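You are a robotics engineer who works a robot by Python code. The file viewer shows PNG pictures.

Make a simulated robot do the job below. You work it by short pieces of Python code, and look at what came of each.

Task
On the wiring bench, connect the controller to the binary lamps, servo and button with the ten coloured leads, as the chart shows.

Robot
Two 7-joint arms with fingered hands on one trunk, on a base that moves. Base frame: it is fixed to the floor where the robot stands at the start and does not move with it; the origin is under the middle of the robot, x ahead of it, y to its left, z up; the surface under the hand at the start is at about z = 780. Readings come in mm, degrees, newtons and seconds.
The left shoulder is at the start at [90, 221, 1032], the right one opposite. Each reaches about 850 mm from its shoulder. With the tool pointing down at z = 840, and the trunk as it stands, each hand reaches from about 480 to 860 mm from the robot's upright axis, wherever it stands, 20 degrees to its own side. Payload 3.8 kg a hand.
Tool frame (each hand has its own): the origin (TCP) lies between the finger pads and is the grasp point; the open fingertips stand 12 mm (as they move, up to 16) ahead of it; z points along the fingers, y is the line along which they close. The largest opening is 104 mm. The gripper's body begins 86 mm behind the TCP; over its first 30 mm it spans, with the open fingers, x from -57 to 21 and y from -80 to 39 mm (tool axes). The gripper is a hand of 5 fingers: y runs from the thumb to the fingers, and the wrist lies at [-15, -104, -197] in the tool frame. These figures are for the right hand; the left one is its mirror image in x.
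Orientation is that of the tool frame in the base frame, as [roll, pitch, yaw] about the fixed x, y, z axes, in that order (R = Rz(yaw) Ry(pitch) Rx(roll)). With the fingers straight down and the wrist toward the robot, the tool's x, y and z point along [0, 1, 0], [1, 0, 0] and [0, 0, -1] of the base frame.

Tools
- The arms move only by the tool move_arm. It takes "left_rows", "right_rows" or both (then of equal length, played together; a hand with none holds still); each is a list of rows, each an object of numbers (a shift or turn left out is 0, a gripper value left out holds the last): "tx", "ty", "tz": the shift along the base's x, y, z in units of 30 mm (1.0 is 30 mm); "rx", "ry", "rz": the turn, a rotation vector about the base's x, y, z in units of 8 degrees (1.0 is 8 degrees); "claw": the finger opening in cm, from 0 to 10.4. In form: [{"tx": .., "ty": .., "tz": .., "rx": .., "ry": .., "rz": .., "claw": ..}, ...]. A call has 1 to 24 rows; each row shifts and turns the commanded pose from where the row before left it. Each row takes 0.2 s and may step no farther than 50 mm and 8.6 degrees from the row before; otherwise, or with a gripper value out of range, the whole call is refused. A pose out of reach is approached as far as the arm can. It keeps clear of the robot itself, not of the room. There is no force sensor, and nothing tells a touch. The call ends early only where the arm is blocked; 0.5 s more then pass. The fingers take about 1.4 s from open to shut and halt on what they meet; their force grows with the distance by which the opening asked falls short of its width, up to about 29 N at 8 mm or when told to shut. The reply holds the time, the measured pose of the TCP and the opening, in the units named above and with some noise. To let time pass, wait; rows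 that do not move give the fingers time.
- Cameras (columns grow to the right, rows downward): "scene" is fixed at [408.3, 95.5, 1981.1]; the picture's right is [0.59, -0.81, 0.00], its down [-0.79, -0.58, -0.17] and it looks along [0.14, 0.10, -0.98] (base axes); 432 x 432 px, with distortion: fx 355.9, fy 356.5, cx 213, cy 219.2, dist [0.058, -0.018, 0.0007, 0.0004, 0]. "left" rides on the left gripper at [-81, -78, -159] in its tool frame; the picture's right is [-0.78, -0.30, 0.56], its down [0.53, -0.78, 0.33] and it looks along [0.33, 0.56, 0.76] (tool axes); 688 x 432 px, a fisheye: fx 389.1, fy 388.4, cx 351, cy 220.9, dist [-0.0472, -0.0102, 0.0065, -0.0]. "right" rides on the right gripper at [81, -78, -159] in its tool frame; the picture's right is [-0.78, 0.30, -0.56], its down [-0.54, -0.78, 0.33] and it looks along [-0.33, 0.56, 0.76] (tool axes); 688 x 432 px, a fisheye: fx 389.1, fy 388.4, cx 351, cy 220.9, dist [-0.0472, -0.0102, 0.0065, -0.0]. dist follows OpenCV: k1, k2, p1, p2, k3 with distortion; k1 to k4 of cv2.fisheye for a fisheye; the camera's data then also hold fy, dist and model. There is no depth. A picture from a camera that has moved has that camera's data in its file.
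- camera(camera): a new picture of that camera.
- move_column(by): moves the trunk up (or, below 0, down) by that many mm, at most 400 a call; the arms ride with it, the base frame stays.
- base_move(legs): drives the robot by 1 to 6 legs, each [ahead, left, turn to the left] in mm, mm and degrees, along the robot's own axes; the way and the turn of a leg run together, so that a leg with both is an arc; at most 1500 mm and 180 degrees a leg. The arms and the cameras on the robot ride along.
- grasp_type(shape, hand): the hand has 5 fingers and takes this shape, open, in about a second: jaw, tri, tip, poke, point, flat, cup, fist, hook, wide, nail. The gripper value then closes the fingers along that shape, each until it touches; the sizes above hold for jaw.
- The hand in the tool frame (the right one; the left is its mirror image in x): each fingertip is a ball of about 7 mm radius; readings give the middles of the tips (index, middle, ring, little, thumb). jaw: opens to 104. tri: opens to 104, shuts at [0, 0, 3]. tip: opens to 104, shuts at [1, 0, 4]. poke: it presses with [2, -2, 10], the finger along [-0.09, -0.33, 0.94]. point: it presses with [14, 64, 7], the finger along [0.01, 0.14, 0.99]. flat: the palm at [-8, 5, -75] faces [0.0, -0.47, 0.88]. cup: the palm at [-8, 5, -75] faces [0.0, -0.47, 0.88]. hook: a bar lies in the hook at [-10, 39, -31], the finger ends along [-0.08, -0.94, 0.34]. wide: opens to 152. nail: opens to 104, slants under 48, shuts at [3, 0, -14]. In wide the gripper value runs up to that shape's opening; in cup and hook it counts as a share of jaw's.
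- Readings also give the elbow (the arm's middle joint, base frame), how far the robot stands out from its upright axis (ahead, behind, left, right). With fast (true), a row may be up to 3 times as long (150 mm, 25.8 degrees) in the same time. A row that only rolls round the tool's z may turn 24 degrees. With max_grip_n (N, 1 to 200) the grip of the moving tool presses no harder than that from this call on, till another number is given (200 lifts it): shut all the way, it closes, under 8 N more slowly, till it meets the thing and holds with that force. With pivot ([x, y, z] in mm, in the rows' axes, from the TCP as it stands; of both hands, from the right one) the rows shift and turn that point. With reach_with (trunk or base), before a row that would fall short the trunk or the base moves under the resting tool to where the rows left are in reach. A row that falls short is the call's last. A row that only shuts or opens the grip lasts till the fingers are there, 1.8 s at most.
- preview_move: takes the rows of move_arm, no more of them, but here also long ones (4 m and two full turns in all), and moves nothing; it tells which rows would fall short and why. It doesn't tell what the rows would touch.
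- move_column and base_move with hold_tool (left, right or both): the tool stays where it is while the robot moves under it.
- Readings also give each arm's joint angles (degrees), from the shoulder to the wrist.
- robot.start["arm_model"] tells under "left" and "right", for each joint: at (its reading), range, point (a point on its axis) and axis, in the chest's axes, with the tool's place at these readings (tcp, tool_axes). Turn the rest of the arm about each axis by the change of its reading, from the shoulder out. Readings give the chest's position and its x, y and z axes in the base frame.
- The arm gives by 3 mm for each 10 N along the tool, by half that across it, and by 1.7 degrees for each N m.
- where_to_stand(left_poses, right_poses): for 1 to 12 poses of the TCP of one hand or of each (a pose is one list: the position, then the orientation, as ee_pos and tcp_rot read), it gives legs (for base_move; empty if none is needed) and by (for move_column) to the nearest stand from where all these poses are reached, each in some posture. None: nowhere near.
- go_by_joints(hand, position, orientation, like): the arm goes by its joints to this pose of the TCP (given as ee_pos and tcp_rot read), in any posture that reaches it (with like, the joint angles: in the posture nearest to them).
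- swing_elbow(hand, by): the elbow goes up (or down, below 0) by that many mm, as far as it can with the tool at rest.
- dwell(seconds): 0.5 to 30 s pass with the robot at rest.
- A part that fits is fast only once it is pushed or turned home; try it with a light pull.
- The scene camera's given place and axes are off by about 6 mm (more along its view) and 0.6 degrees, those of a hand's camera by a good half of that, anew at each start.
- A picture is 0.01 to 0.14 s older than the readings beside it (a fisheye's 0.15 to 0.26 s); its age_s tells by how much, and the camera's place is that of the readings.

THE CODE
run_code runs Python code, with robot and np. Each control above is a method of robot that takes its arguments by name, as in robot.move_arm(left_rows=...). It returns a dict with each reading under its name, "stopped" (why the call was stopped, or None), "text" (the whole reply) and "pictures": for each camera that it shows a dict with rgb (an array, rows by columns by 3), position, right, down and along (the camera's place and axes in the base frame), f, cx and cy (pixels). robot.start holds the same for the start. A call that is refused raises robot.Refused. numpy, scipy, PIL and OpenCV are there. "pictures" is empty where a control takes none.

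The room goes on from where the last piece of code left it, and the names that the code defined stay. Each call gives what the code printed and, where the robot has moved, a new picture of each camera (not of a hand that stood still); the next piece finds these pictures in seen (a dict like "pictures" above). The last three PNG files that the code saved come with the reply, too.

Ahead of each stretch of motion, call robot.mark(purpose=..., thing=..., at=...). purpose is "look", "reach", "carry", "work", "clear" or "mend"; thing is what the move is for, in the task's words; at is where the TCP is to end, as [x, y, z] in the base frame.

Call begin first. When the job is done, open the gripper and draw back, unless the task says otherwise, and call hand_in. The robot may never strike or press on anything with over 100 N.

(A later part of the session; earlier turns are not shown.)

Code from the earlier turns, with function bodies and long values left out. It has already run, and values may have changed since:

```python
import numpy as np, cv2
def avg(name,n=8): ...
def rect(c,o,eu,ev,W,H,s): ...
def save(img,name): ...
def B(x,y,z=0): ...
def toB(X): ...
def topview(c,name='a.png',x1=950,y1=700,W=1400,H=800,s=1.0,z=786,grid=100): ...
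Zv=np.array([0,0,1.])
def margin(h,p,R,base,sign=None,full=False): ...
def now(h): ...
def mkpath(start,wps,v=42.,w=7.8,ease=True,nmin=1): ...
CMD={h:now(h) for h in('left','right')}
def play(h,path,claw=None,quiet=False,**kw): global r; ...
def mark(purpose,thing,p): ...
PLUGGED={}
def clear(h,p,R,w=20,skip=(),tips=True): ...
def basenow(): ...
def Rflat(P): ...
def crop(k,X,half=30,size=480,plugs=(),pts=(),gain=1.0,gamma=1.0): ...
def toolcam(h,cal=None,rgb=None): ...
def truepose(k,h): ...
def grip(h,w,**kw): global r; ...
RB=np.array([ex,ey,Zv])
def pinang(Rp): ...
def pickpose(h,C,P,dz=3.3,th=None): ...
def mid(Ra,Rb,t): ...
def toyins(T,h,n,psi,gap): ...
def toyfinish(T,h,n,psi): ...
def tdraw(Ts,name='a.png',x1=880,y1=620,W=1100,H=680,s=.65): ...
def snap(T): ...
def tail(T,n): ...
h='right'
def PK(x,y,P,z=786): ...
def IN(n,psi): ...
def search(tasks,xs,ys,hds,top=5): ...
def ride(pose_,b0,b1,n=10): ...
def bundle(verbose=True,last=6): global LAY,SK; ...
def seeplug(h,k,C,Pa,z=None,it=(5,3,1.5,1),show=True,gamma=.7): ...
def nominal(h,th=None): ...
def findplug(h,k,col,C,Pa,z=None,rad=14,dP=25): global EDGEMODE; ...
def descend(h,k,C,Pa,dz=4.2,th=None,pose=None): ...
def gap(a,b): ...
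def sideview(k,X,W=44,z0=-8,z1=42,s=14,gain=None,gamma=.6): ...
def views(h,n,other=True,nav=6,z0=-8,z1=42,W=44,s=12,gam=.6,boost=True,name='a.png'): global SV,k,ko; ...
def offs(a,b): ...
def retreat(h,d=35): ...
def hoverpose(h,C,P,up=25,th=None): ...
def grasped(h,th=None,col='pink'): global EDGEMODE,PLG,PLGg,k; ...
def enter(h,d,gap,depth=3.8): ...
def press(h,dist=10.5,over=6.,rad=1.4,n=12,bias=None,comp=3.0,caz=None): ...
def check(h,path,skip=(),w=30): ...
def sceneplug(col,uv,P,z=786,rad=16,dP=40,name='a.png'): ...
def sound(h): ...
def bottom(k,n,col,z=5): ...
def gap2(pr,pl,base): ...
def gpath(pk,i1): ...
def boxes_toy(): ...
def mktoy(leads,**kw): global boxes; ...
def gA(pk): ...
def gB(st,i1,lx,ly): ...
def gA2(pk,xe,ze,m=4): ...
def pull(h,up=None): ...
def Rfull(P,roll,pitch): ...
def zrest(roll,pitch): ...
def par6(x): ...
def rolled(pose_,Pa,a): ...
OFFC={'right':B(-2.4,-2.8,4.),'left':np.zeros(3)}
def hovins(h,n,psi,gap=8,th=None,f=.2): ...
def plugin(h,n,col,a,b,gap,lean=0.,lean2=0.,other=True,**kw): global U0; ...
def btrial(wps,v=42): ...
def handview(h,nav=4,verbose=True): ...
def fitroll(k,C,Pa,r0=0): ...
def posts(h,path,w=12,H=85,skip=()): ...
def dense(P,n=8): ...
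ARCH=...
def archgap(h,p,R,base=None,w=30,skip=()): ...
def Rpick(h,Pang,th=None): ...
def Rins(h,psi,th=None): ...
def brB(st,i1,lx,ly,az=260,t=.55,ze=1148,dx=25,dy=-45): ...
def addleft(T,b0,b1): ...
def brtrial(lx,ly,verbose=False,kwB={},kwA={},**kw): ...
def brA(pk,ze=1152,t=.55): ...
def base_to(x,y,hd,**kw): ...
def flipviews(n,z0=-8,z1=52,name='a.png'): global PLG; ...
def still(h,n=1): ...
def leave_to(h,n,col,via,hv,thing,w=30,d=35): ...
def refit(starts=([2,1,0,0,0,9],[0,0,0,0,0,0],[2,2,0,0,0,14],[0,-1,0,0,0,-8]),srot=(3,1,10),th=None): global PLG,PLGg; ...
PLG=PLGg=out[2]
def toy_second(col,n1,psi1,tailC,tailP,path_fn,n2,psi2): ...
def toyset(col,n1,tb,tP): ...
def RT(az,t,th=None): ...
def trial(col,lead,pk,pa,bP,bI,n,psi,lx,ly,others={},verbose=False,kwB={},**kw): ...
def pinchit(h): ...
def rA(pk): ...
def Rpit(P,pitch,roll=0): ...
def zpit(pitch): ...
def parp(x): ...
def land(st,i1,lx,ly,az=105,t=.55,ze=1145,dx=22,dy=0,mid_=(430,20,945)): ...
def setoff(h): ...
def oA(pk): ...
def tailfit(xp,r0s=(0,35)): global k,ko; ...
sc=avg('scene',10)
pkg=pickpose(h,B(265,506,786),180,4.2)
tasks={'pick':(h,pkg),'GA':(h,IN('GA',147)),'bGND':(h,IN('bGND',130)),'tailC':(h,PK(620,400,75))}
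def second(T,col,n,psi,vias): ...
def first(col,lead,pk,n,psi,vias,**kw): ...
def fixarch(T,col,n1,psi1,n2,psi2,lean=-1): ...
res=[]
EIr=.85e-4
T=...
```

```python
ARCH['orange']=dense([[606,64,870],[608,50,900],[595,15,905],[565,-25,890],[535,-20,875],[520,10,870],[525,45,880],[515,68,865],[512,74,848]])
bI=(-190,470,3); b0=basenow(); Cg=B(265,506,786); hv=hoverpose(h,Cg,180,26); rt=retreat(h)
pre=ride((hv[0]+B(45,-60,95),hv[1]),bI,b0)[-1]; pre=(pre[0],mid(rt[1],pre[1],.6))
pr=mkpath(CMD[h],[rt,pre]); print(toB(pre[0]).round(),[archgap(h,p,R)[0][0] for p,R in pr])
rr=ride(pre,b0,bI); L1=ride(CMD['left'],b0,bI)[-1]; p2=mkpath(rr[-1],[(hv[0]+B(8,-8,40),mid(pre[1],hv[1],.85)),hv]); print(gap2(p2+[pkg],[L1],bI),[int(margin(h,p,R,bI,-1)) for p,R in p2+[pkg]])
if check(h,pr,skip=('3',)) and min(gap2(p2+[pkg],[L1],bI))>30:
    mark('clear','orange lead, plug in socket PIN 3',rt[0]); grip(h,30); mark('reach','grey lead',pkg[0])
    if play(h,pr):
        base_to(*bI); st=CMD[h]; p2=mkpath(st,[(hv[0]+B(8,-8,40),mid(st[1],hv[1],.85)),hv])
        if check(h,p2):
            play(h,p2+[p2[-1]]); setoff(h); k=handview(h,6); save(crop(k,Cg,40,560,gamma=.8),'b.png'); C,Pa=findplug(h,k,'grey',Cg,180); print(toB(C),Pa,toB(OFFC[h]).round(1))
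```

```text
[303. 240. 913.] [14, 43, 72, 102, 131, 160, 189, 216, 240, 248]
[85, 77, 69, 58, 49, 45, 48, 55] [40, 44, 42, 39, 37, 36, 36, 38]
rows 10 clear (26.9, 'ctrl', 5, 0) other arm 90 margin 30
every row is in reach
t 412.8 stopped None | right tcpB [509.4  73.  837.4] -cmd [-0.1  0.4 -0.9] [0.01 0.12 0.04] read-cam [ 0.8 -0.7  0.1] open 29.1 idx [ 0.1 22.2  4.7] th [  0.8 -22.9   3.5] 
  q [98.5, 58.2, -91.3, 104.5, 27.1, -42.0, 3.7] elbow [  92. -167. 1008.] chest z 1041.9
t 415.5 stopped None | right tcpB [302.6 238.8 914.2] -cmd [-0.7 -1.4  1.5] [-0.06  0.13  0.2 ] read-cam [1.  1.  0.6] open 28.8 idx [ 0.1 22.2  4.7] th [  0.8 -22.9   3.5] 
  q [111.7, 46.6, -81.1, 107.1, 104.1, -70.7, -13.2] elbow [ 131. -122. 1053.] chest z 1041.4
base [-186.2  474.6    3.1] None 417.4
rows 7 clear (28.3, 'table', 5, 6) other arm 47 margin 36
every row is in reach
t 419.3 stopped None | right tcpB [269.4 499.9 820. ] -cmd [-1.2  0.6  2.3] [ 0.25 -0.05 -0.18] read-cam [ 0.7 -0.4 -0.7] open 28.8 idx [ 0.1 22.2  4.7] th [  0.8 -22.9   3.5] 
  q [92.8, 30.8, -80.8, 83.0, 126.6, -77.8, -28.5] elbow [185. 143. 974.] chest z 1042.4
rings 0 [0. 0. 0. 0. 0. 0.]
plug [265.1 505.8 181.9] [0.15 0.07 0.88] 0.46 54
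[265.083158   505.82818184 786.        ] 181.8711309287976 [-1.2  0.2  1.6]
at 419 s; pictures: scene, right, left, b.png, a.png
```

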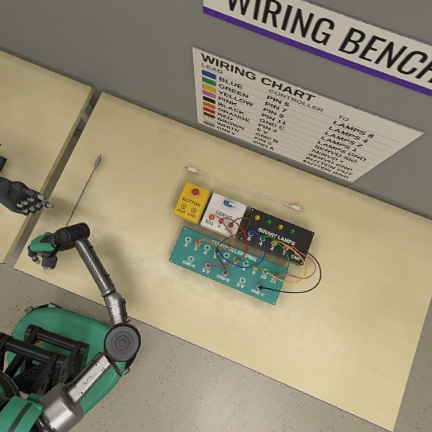

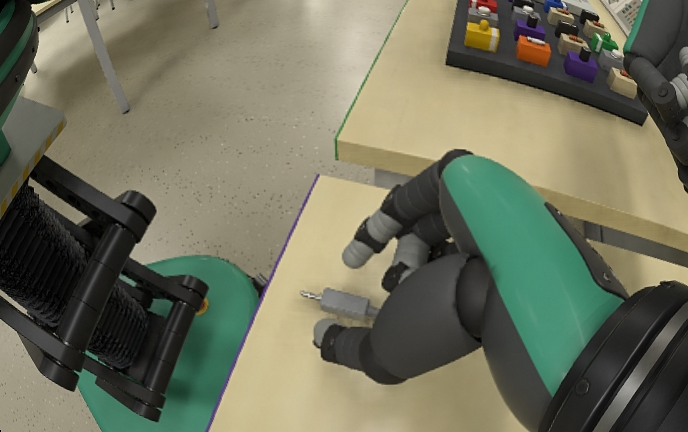

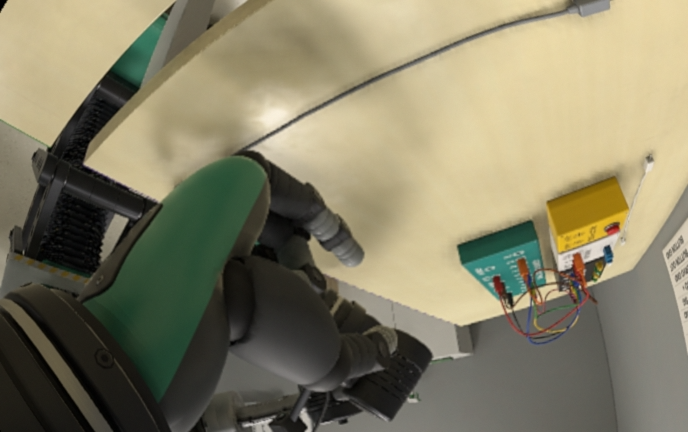

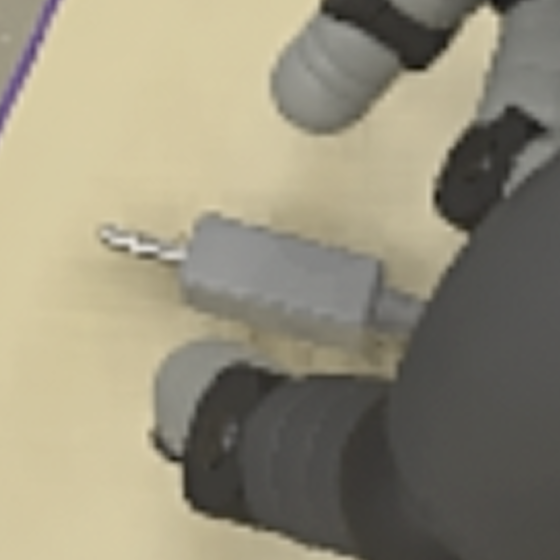

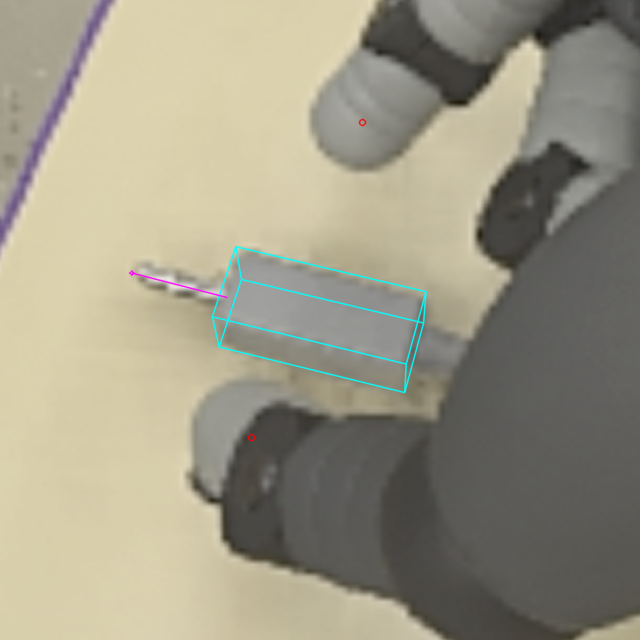

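```python
descend(h,k,C+B(0,.2,0),182.2,dz=4.0); pinchit(h); grasped(h,None,'grey'); sound(h)
save(crop(toolcam(h,rgb=k['rgb']),PLG[0]+PLG[1][:,0]*4,30,480,gamma=.8),'b.png')
```

```text
t 420.7 stopped None | right tcpB [271.6 506.  791.7] -cmd [-0.3 -0.3  1.9] [ 0.08 -0.06 -0.02] read-cam [1.3 0.2 1.2] open 31.5 idx [-0.2 22.   4.2] th [  0.3 -23.5   2.2] 
  q [91.9, 27.3, -83.2, 78.3, 126.6, -78.2, -33.0] elbow [190. 163. 965.] chest z 1041.4
t 421.7 stopped None | right tcpB [269.5 506.  793.1] -cmd [-2.3 -0.3  3.3] [ 0.18 -0.07  0.1 ] read-cam [ 4.1  1.5 -1.1] open 6.4 idx [ 0.9 11.3  4.4] th [  0.9 -14.3   4.4] 
  q [91.9, 27.3, -83.2, 78.3, 126.7, -78.2, -33.0] elbow [190. 163. 965.] chest z 1041.4
t 422.4 stopped None | right tcpB [271.2 507.  792.3] -cmd [-0.7  0.7  2.5] [ 0.08 -0.    0.02] read-cam [0.6 1.1 0.4] open 3.9 idx [1.2 9.  5.5] th [  1.  -10.9   2.8] 
  q [91.9, 27.3, -83.2, 78.4, 126.6, -78.2, -33.0] elbow [190. 163. 965.] chest z 1041.4
rings 0 [0. 0. 0. 0. 0. 0.]
inhand [ 0.5 -0.  -0.  14.1  0.   4.3] res 0.26 31
plug [264.8 506.  786.1] tips z 788.1 790.2
sound True [ 0.2 19.9  2.7]
at 422 s; pictures: scene, right, a.png, b.png
```

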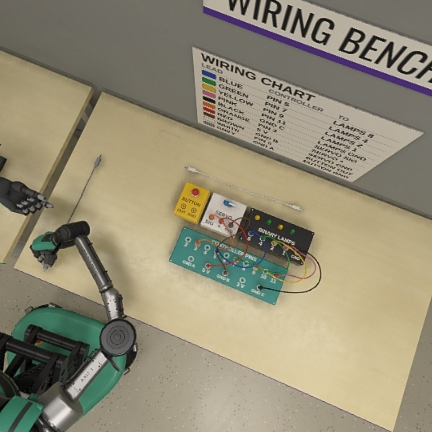

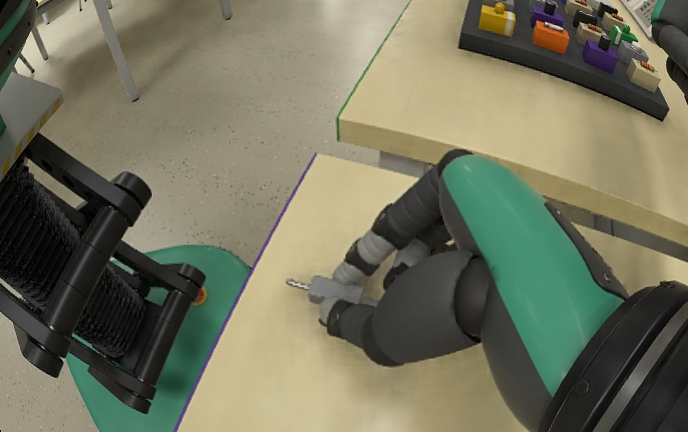

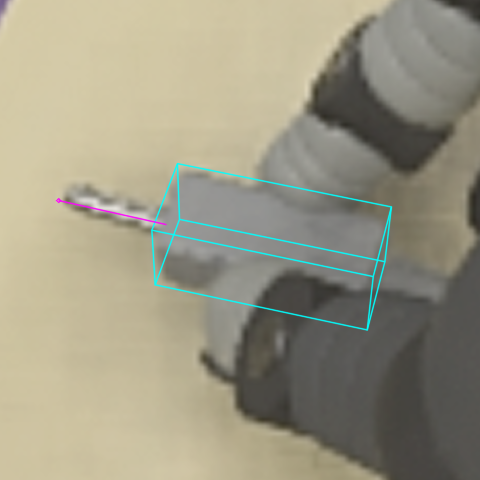

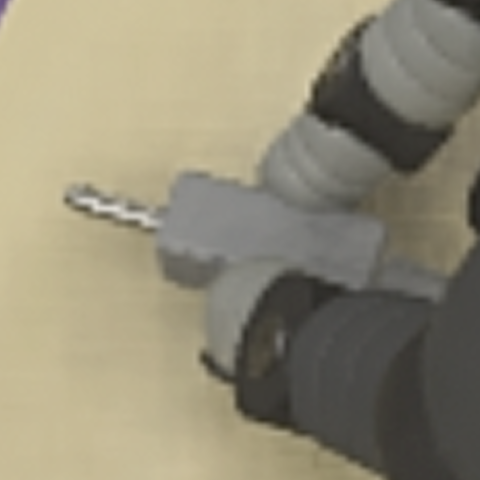

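```python
PLGg=nominal(h); i1=hovins(h,'GA',150,9); st=CMD[h]; M=lambda t:mid(st[1],i1[1],t)
path=mkpath(st,[(st[0]+B(0,-4,45),M(.05)),(B(330,300,880),M(.5)),(B(420,112,880),M(.95)),i1]); print(posts(h,path),clear(h,SK['GA']+Zv*17,i1[1],12))
if check(h,path[1:],w=12):
    mark('carry','grey lead, plug to GND A',i1[0]); play(h,path+[path[-1]]); views(h,'GA',nav=8)
```

```text
(42.6, '5V', 5, 14) [(7.4, 'ctrl', 0), (32.2, 'plug3', 0), (33.5, 'plug5V', 5)]
rows 14 clear (31.5, 'ctrl', 0, 13) other arm 48 margin 23
every row is in reach
t 426.2 stopped None | right tcpB [452.5  74.4 852.6] -cmd [-2.6 -2.4 -4.3] [0.07 0.12 0.26] read-cam [0.9 0.8 1.6] open 2.8 idx [1.3 9.8 4.2] th [  2.2 -11.2   3.6] 
  q [90.1, 90.6, -81.6, 109.5, 66.6, -22.3, -42.6] elbow [ -41.  -37. 1027.] chest z 1042.5
rings 5 [-0.9  -0.1  -0.24  0.12  0.02  0.01]
rings 1 [-0.5   0.17  0.63  0.01 -0.11  0.02]
right dirs [array([-0.12, -0.99]), array([-0.99,  0.12])] true-cmd [-2.  -0.4 -1. ]
at 427 s; pictures: scene, right, a.png
```

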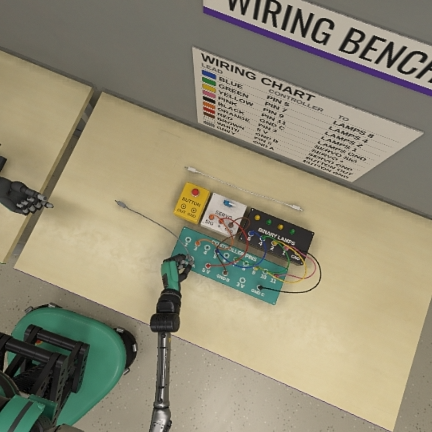

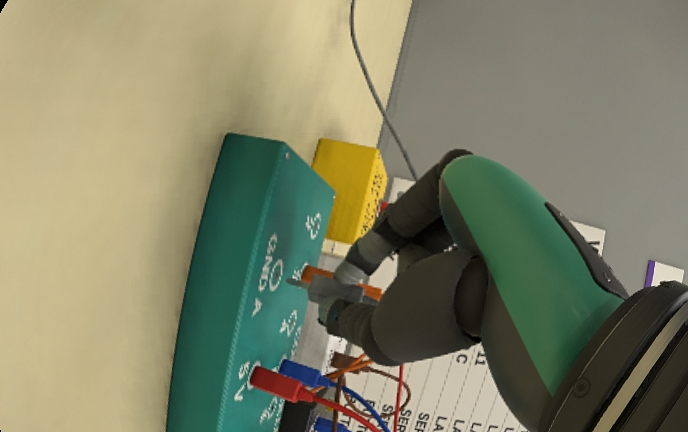

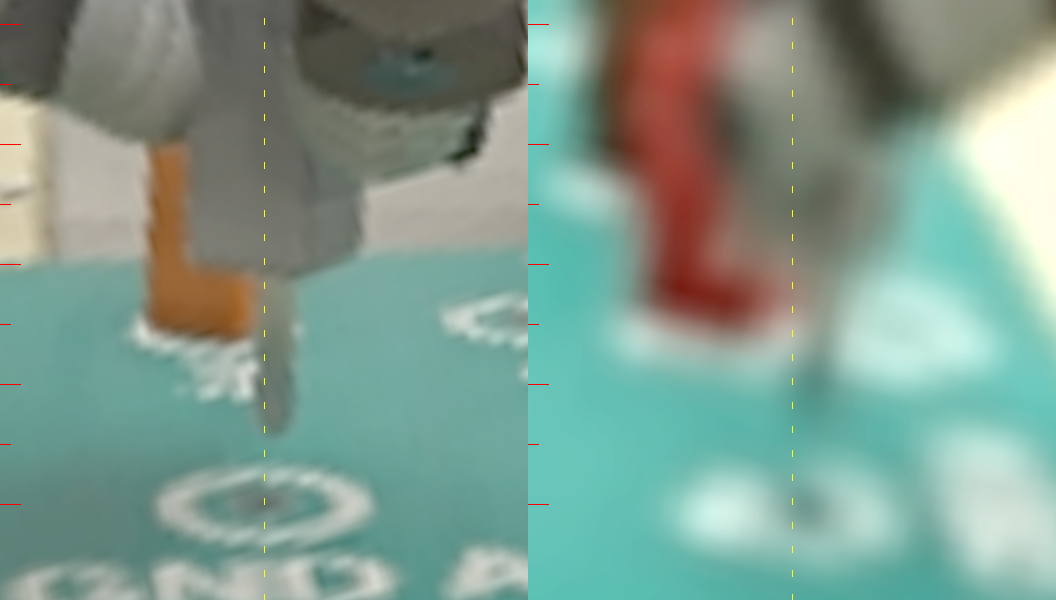

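```python
U0=(truepose(k,h)[0]-CMD[h][0])[2]; mark('work','grey lead, plug into socket GND A',CMD[h][0]-Zv*20)
enter(h,-offs(.85,1.6),6.1,4.2); views(h,'GA',z1=36,z0=-6,nav=8); print(bottom(k,'GA','grey',17))
```

```text
t 428.8 stopped None | right tcpB [456.8  78.1 846.2] -cmd [-0.   0.6 -0.5] [0.1  0.21 0.26] read-cam [ 0.1 -0.5  0.3] open 3.2 idx [1.1 9.5 5.6] th [  2.2 -11.2   3.6] 
  q [89.3, 89.4, -81.8, 108.6, 64.6, -21.6, -41.0] elbow [ -36.  -33. 1026.] chest z 1042.5
rings 1 [ 0.3   0.28 -0.77  0.01 -0.01  0.11]
rings 0 [0. 0. 0. 0. 0. 0.]
right dirs [array([-0.13, -0.99]), array([-0.99,  0.12])] true-cmd [-1.3  0.2  0.9]
17.0
at 429 s; pictures: scene, right, a.png
```

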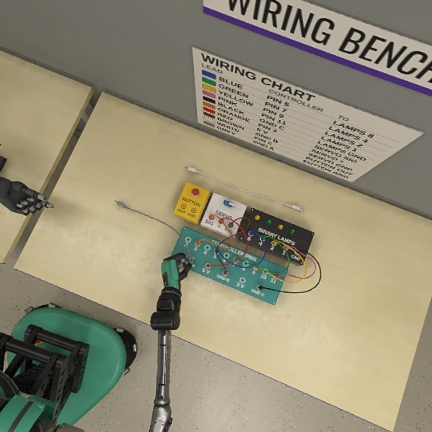

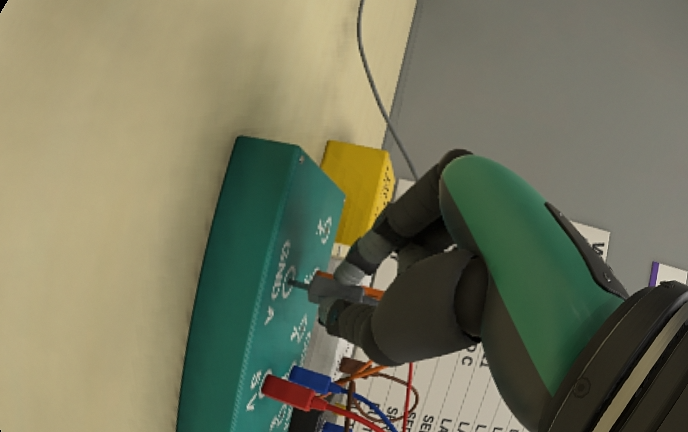

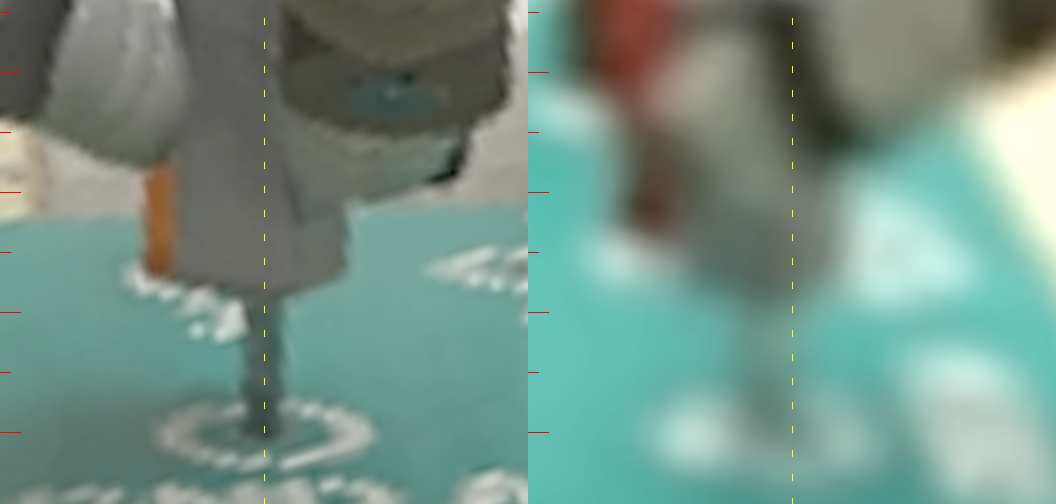

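```python
press(h,dist=11.6,over=9.2,n=15,comp=3.5,rad=1.5,caz=255); k=handview(h,8)
save(np.hstack([sideview(k,SK[n],34,-8,40,11,gamma=.6)[0] for n in('GA','5V')]),'a.png'); print(toB(truepose(k,h)[0]-CMD[h][0]).round(1),toB(now(h)[0]-CMD[h][0]).round(1))
```

```text
t 432.1 stopped None | right tcpB [453.7  75.9 833.8] -cmd [-2.2  1.8  8. ] [ 0.22 -0.6   0.02] read-cam [ 2.3  1.3 -0.7] open 2.3 idx [ 0.7 10.   4.8] th [  0.3 -11.7   2.6] 
  q [87.3, 89.5, -82.7, 108.4, 59.0, -18.4, -36.2] elbow [ -37.  -34. 1026.] chest z 1042.4
rings 0 [0. 0. 0. 0. 0. 0.]
[-1.7  1.   4.8] [-2.2  1.8  8. ]
at 432 s; pictures: scene, right, a.png
```

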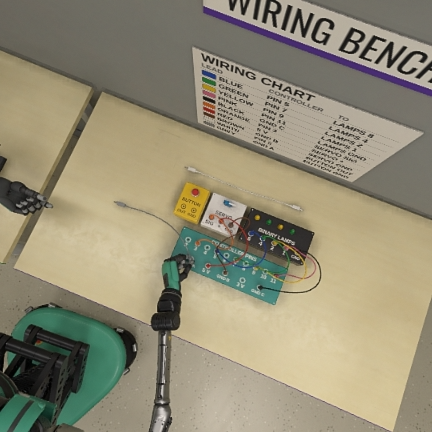

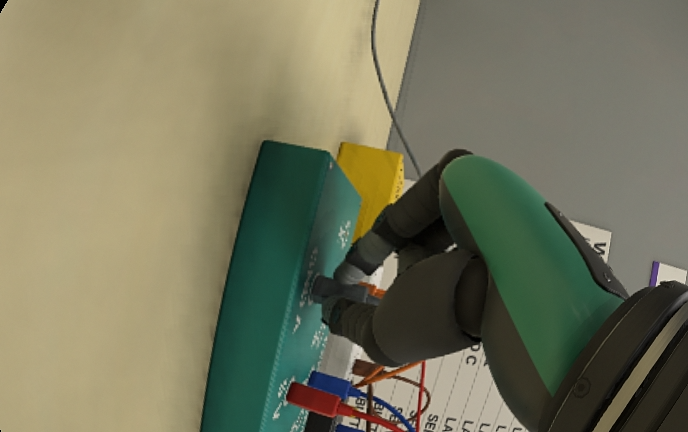

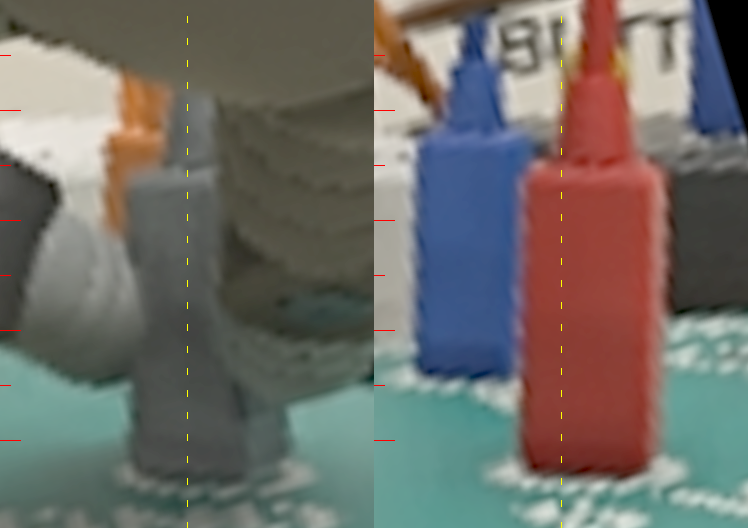

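```python
a0=[sideview(k,SK[n],30,-8,40,9,gamma=.6)[0] for n in('GA','5V')]
pull(h,up=13.0); k=handview(h,8)
save(np.hstack(a0+[sideview(k,SK[n],30,-8,40,9,gamma=.6)[0] for n in('GA','5V')]),'b.png')
C,Pa=sceneplug('grey',(120,204),78,name='a.png'); ko=handview('left',8); save(crop(ko,C,50,560,plugs=[(C,Rflat(Pa))],gamma=1),'c.png')
```

```text
t 433.2 stopped None | right tcpB [455.7  75.4 836.9] -cmd [-0.7 -0.8 -1.9] [ 0.19  0.14 -0.15] read-cam [0.3 0.3 0.1] open 2.2 idx [0.9 8.6 4.9] th [  4.1 -11.2   2.6] 
  q [87.8, 89.5, -81.8, 108.5, 61.7, -20.3, -38.4] elbow [ -34.  -35. 1023.] chest z 1042.7
rings 1 [0. 0. 0. 0. 0. 0.]
scene plug [541. 370. 786.] 95.5
rings 1 [-0.45  0.1   0.11 -0.07 -0.08  0.04]
at 433 s; pictures: scene, right, b.png, a.png, c.png
```

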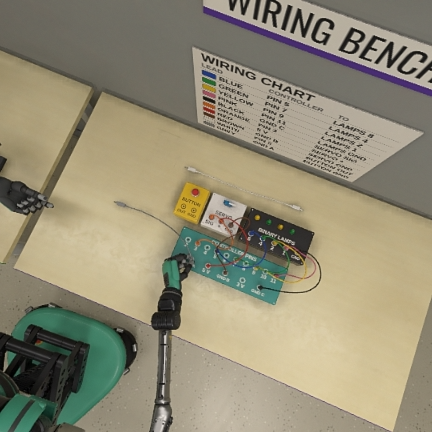

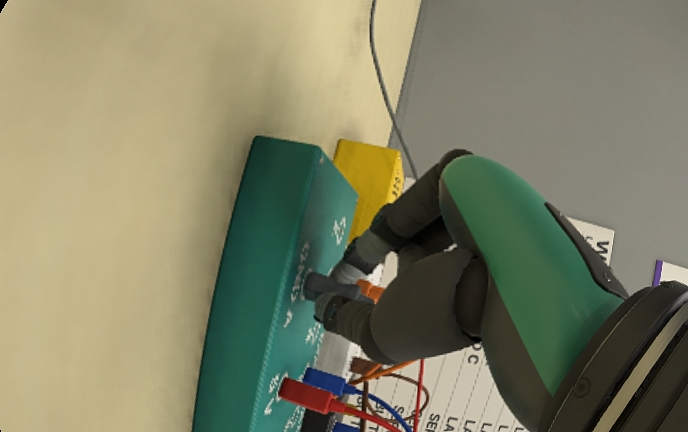

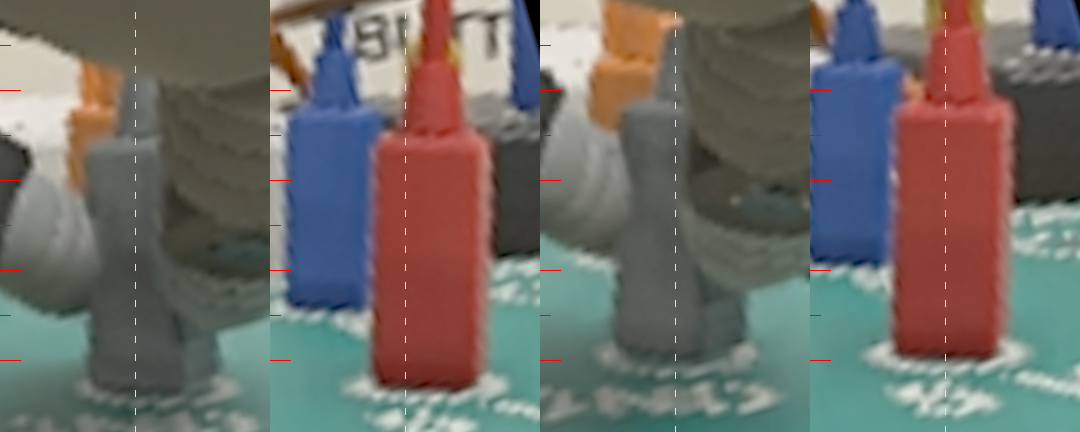

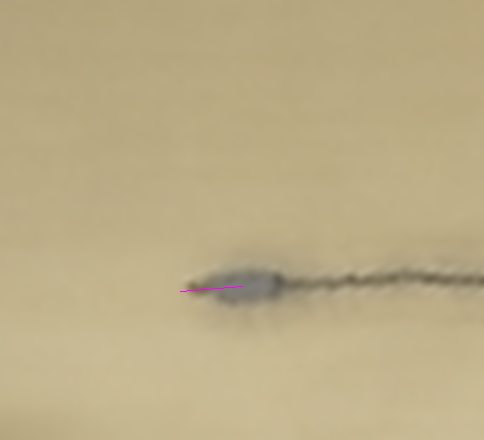

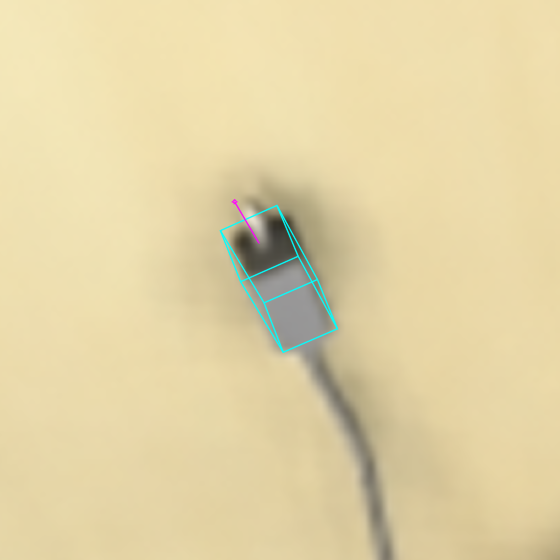

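```python
OFFC[h]=B(-1.3,0,.3); C,Pa=B(541,370,786),91
ARCH['grey']=dense([[458,75,850],[462,85,885],[478,120,895],[500,165,865],[525,220,815],[540,280,790]])
hv=hoverpose(h,C,Pa,26); hv=(hv[0]-OFFC[h],hv[1])
if leave_to(h,'GA','grey',[(B(425,200,900),.3),(B(505,330,870),.85)],hv,'grey lead, free plug',d=40):
    k=handview(h,6); C,Pa=findplug(h,k,'grey',C,Pa); print(toB(C),Pa); save(crop(k,C,32,560,gamma=.8),'b.png')
```

```text
arches [10, 30, 36, 50, 66, 79, 89, 95, 94, 92, 90, 89, 85, 70, 44, 38]
rows 16 clear (26.3, 'ctrl', 0, 0) other arm 170 margin 25
every row is in reach
t 435.0 stopped None | right tcpB [456.3  74.9 840.6] -cmd [-0.2 -1.4  1.8] [ 0.16 -0.11 -0.15] read-cam [ 2.   0.8 -1. ] open 31.3 idx [-0.2 22.2  3.9] th [  0.1 -24.1   3.3] 
  q [87.9, 89.4, -81.7, 108.5, 61.7, -20.3, -38.4] elbow [ -34.  -35. 1023.] chest z 1041.5
t 438.7 stopped None | right tcpB [533.9 365.2 817.6] -cmd [-1.7  0.9  0.2] [-0.16 -0.08 -0.22] read-cam [ 1.2 -0.4  0.6] open 31.5 idx [-0.2 22.2  3.9] th [  0.1 -23.    2.5] 
  q [87.2, 45.3, -71.6, 77.8, 82.2, -42.1, 42.1] elbow [141.  80. 968.] chest z 1043.4
rings 1 [0. 0. 0. 0. 0. 0.]
plug [540.9 367.9  93.8] [0.09 0.15 0.7 ] 0.67 71
[540.94893233 367.91605041 786.        ] 93.75134955723075
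at 439 s; pictures: scene, right, a.png, b.png
```

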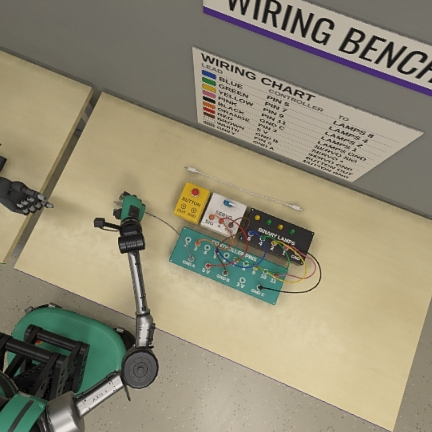

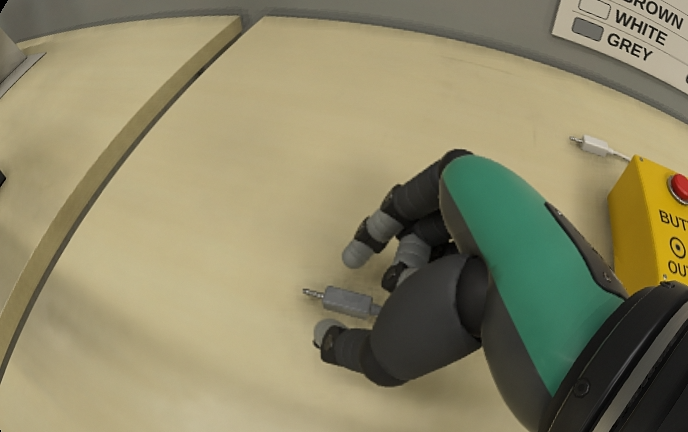

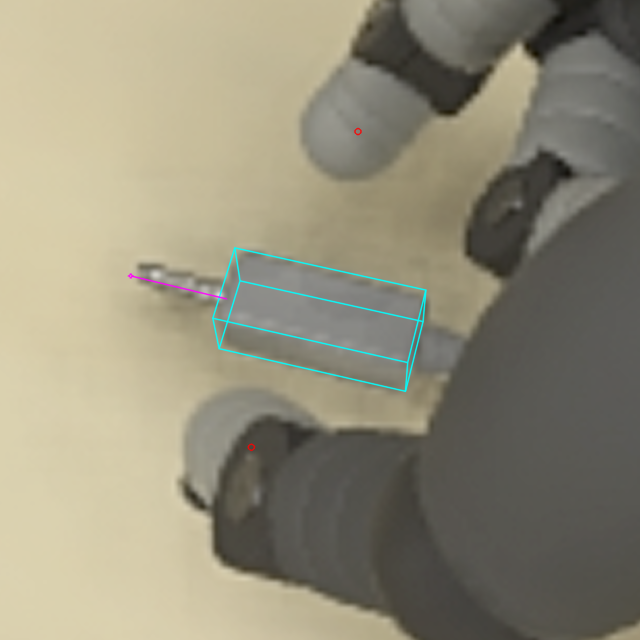

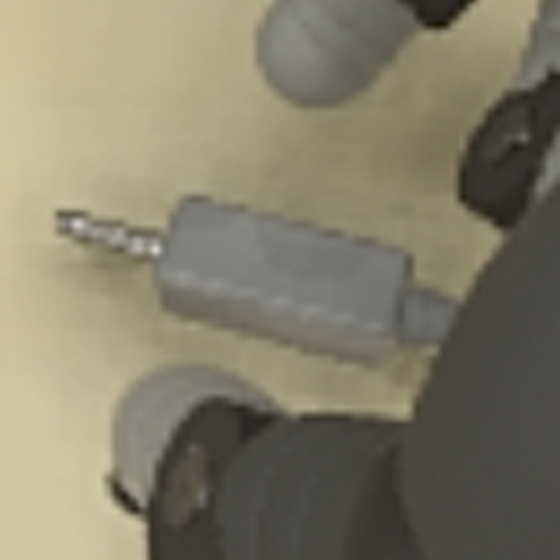

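```python
EDGEMODE='chroma'; C2,P2=seeplug(h,k,B(541,367.5,786),92,it=(1.5,1,1),show=False)
Pa=P2 if abs(P2-92)<1.5 else 92.; C=C2 if np.linalg.norm(C2-C)<1.5 else C
descend(h,k,C,Pa+1.2,dz=4.0); pinchit(h); grasped(h,None,'greyc'); sound(h)
save(crop(toolcam(h,rgb=k['rgb']),PLG[0]+PLG[1][:,0]*4,30,480,gamma=.8),'b.png')
```

```text
plug [540.8 367.4  91.6] [0.05 0.11 0.44] 0.19 64
t 440.1 stopped None | right tcpB [542.3 362.4 792.4] -cmd [-0.8  1.   1. ] [-0.03 -0.08 -0.19] read-cam [0.8 0.3 0.2] open 31.5 idx [-0.2 22.2  3.9] th [  0.1 -23.    2.5] 
  q [84.8, 42.6, -70.4, 72.1, 86.2, -40.9, 33.7] elbow [147.  89. 957.] chest z 1043.3
t 441.8 stopped None | right tcpB [542.2 362.2 792.5] -cmd [-0.9  0.8  1.1] [-0.05 -0.06 -0.22] read-cam [0.8 0.2 0.1] open 7.0 idx [1.8 6.7 4. ] th [ -1.1 -13.8   1.9] 
  q [84.9, 42.6, -70.5, 72.1, 86.2, -40.9, 33.7] elbow [148.  92. 957.] chest z 1043.3
rings 0 [0. 0. 0. 0. 0. 0.]
inhand [-0.7  2.7 -0.  -1.4  0.1  6.4] res 0.15 29
plug [538.6 366.5 786.4] tips z 789.9 789.9
sound True [ 2.9 20.5  2.1]
at 442 s; pictures: scene, right, a.png, b.png
```

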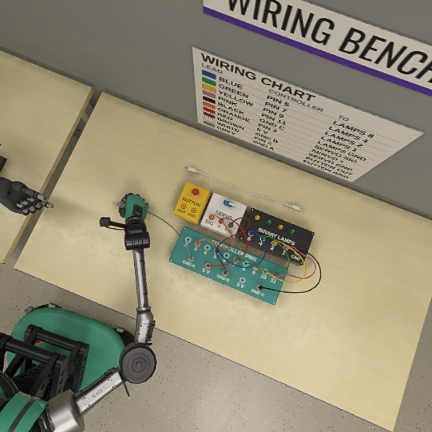

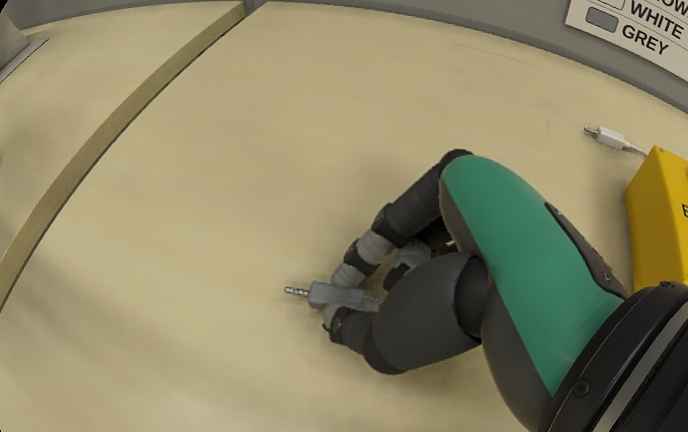

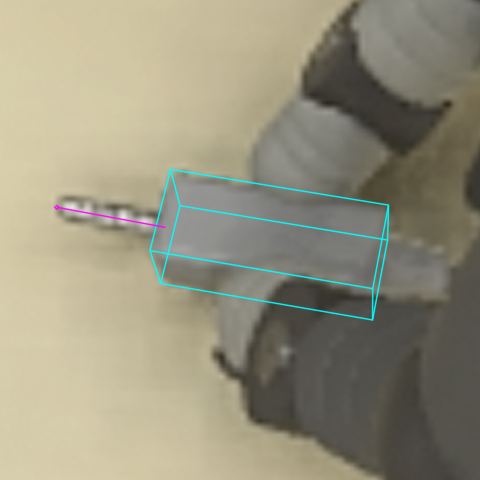

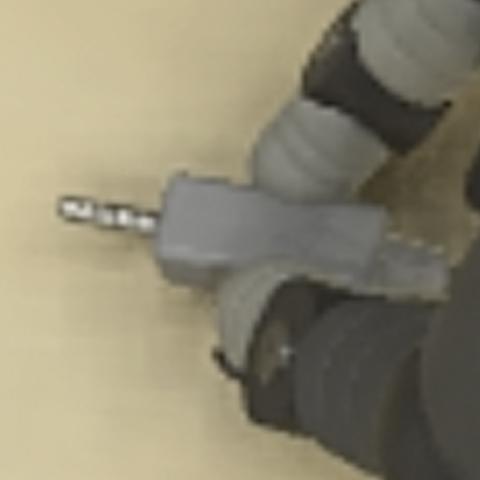

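```python
i2=hovins(h,'bGND',131,9,f=.5); st=CMD[h]; M=lambda t:mid(st[1],i2[1],t)
path=mkpath(st,[(st[0]+B(0,-3,45),M(.08)),(B(520,255,935),M(.45)),(B(545,160,975),M(.85)),(i2[0]+B(-22,14,35),M(1)),i2]); print(posts(h,path),clear(h,SK['bGND']+Zv*17,i2[1],12))
if check(h,path[1:],w=12):
    mark('carry','grey lead, plug to BUTTON GND',i2[0]); play(h,path+[path[-1]]); views(h,'bGND',nav=8)
```

```text
(50.6, 'sSIG', 5, 14) [(7.5, 'btn', 5), (23.8, 'servo', 5), (25.1, 'knob', 0)]
rows 14 clear (32.3, 'btn', 5, 13) other arm 166 margin 52
every row is in reach
t 445.5 stopped None | right tcpB [602.2 130.7 876.5] -cmd [-4.3 -1.  -0.9] [ 0.12 -0.11  0.16] read-cam [ 2.1 -0.4  0.2] open 6.7 idx [1.8 6.7 4. ] th [  0.2 -13.5   1.5] 
  q [99.7, 55.1, -86.0, 80.1, 36.4, -39.3, -5.3] elbow [ 116.   40. 1013.] chest z 1043.9
rings 3 [ 0.32 -0.71  0.17 -0.01  0.05 -0.02]
rings 0 [0. 0. 0. 0. 0. 0.]
right dirs [array([-0.44, -0.9 ]), array([-0.99, -0.13])] true-cmd [-2.4  0.2  0. ]
at 446 s; pictures: scene, right, a.png
```

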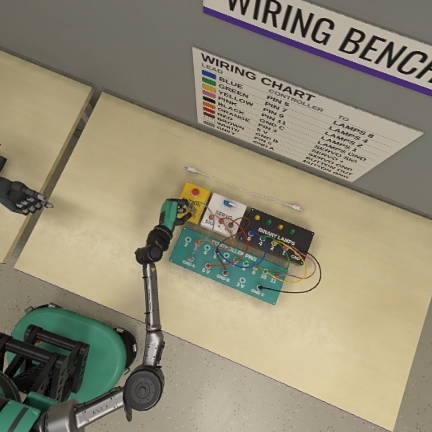

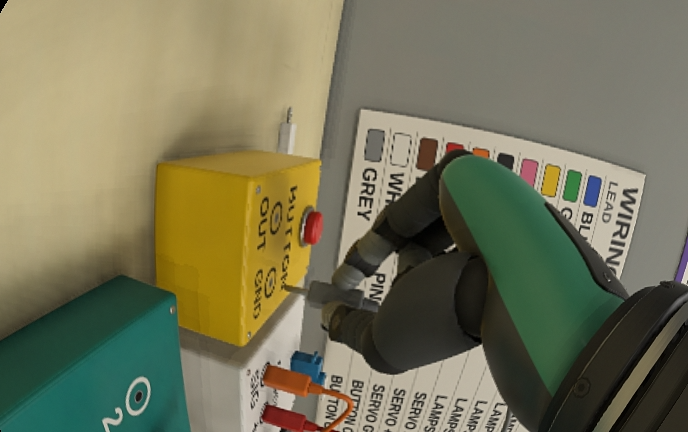

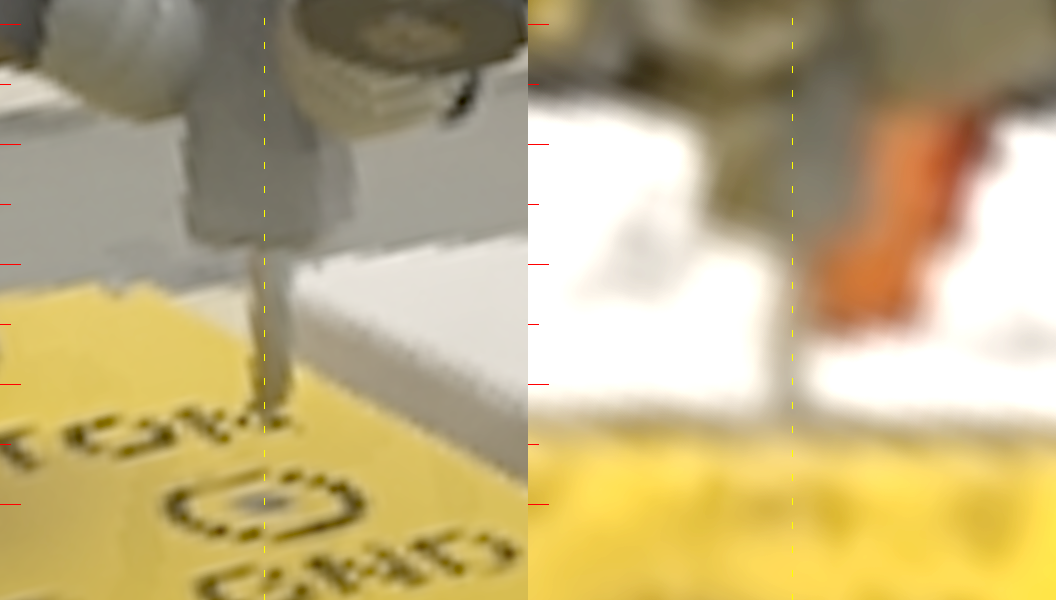

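```python
ko=handview('left',24); ims=[]
for n in('bGND','bOUT','sSIG','3'):
    im=sideview(ko,SK[n],36,-8,36,9,gamma=1)[0]; ims.append(im)
raw=[rect(ko,SK[n]-sideview(ko,SK[n])[1]*18+Zv*8,sideview(ko,SK[n])[1],-Zv,36,16,9).astype(float)[...,:2].mean(2) for n in('bGND','bOUT','sSIG','3')]
raw=[np.repeat(np.clip((x-np.percentile(x[45:],1))/(np.percentile(x[45:],99)-np.percentile(x[45:],1))*255,0,255).astype(np.uint8)[...,None],3,2) for x in raw]
for x in raw: x[:,162]=(255,0,0)
save(np.vstack([np.hstack(ims),np.hstack(raw)]),'a.png')
pt,Rt=truepose(k,h); EDGEMODE='rgb'; t=pt+Rt@(PLGg[0]+PLGg[1][:,0]*28)-SK['bGND']; print(toB(t).round(1),t@SV[0][2],t@SV[1][2])
```

```text
rings 0 [0. 0. 0. 0. 0. 0.]
[-2.2 -0.9  8.8] 1.7349343772780177 2.2679992342104005
at 446 s; pictures: a.png
```

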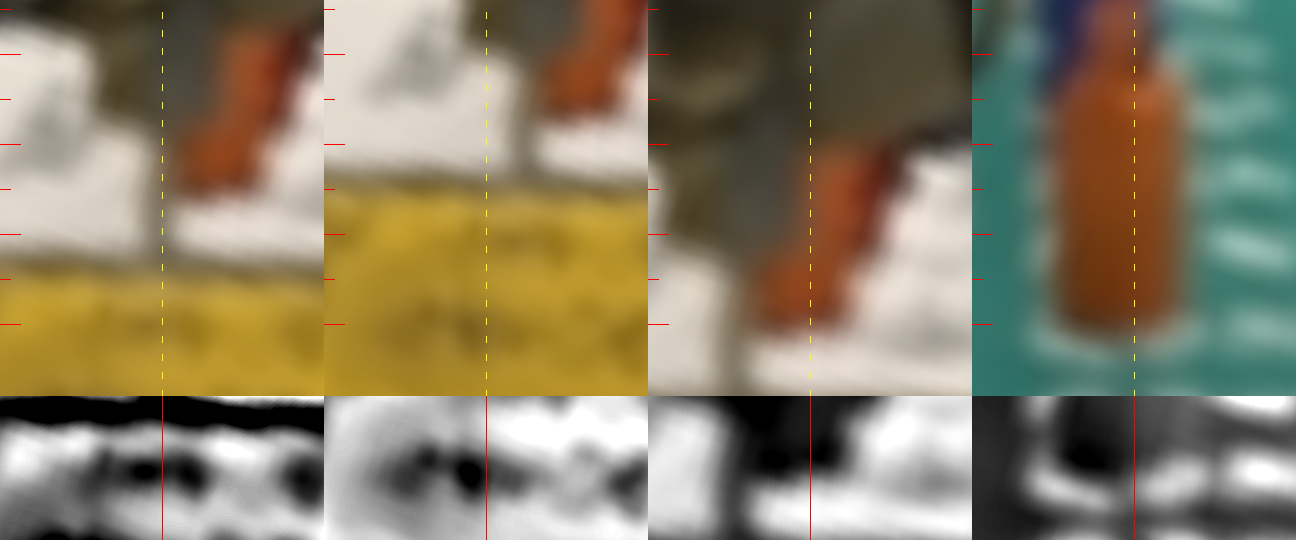

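```python
U0=(truepose(k,h)[0]-CMD[h][0])[2]; mark('work','grey lead, plug into socket BUTTON GND',CMD[h][0]-Zv*22)
enter(h,-offs(.6,1.55),8.3,4.4); views(h,'bGND',z1=36,z0=-6,nav=8)
```

```text
t 446.6 stopped None | right tcpB [606.3 130.8 865. ] -cmd [-1.8 -0.7  0.2] [ 0.09 -0.16  0.04] read-cam [-0.4 -0.5  1.1] open 6.6 idx [1.8 6.7 4. ] th [ -0.6 -13.3   2.6] 
  q [98.4, 54.4, -86.0, 79.1, 35.0, -38.3, -4.3] elbow [ 118.   46. 1007.] chest z 1043.1
rings 3 [ 2.67  0.38 -0.99 -0.01  0.08 -0.04]
rings 0 [0. 0. 0. 0. 0. 0.]
right dirs [array([-0.45, -0.89]), array([-0.99, -0.13])] true-cmd [-2.  -0.   3.4]
at 447 s; pictures: scene, right, a.png
```

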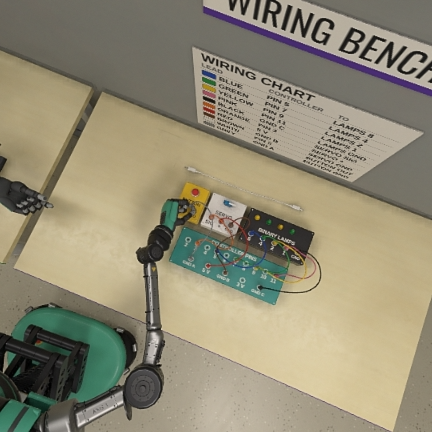

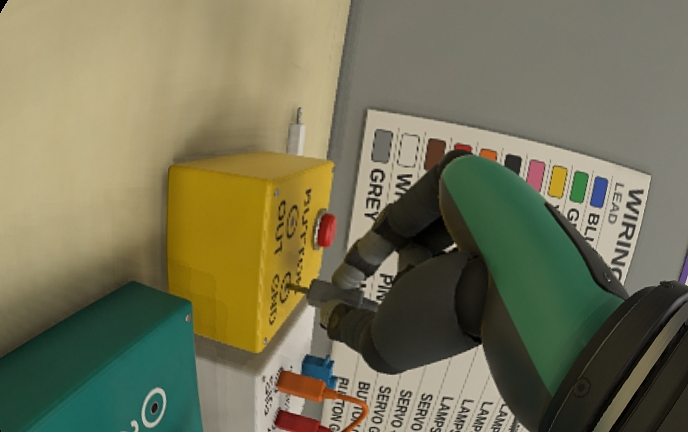

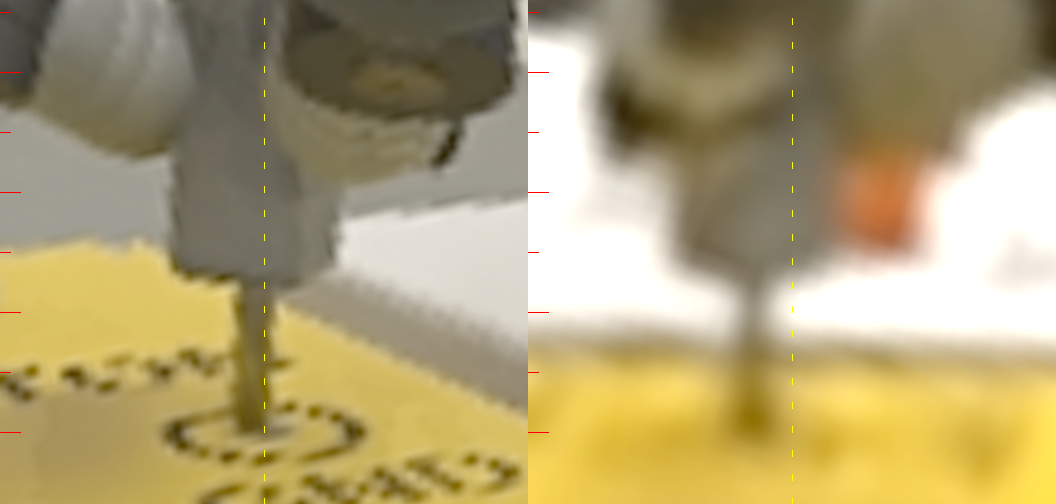

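```python
d=-offs(-1.1,-1.0); print(toB(d)); p,R=CMD[h]; mark('work','grey lead, plug into socket BUTTON GND',p+d-Zv*11)
play(h,[(p+d*.3+Zv*3.5,R),(p+d+Zv*3.8,R),(p+d+Zv*1.5,R),(p+d-Zv*1.,R),(p+d-Zv*1.,R)]); views(h,'bGND',z1=36,z0=-6,nav=8)
```

```text
[-0.91006626 -0.77491925 -0.        ]
t 447.7 stopped None | right tcpB [607.1 130.  864.8] -cmd [-0.1 -0.8  1. ] [ 0.06 -0.15  0.12] read-cam [ 0.2  0.6 -0.7] open 6.6 idx [1.8 6.7 4. ] th [ -0.6 -13.3   2.6] 
  q [98.3, 54.4, -85.8, 78.8, 35.0, -38.1, -4.5] elbow [ 118.   46. 1009.] chest z 1043.1
rings 3 [ 1.44 -0.27 -0.63 -0.02 -0.02  0.07]
rings 0 [0. 0. 0. 0. 0. 0.]
right dirs [array([-0.44, -0.9 ]), array([-0.99, -0.13])] true-cmd [-1.   0.2  2. ]
at 448 s; pictures: scene, a.png
```

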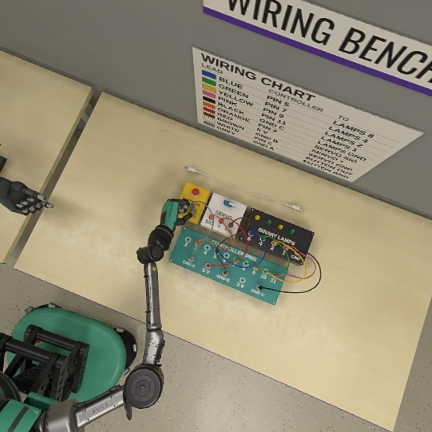

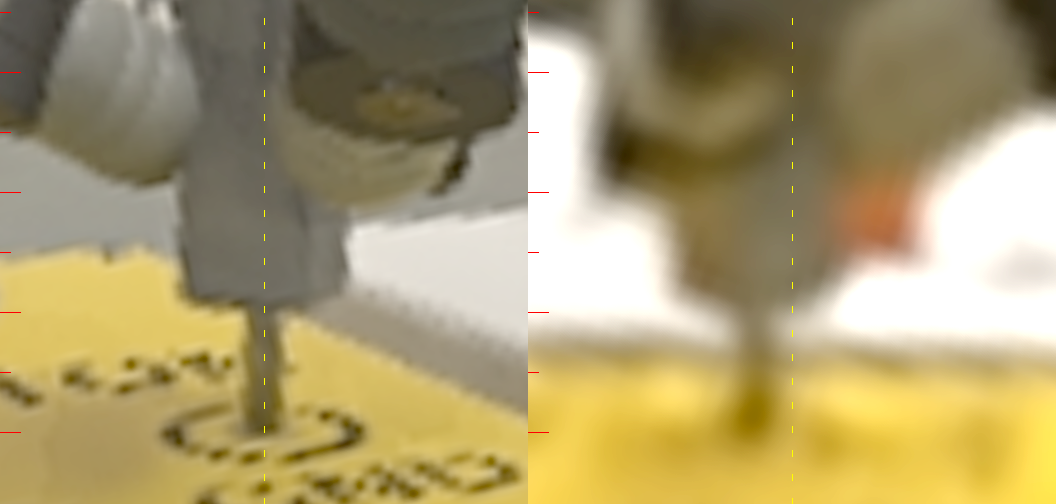

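```python
press(h,dist=10.9,over=9.2,n=15,comp=3.6,rad=1.5); k=handview(h,8)
a0=[sideview(k,SK[n],30,-8,40,9,gamma=.6)[0] for n in('bGND','sSIG')]; e=toB(truepose(k,h)[0]-CMD[h][0]); print(e.round(1))
save(np.hstack(a0),'a.png')
```

```text
t 451.2 stopped None | right tcpB [603.9 130.7 851.2] -cmd [-2.2  3.4  7.5] [ 0.12 -0.81  0.4 ] read-cam [2.7 0.8 3. ] open 6.7 idx [0.9 8.3 4.3] th [ -1.1 -11.5   2.2] 
  q [96.2, 54.5, -85.3, 78.8, 32.2, -36.7, -2.3] elbow [ 119.   43. 1000.] chest z 1043.2
rings 2 [ 5.73 -1.21 -1.05 -0.01  0.12  0.21]
[-1.4  4.   9.7]
at 451 s; pictures: scene, right, a.png
```

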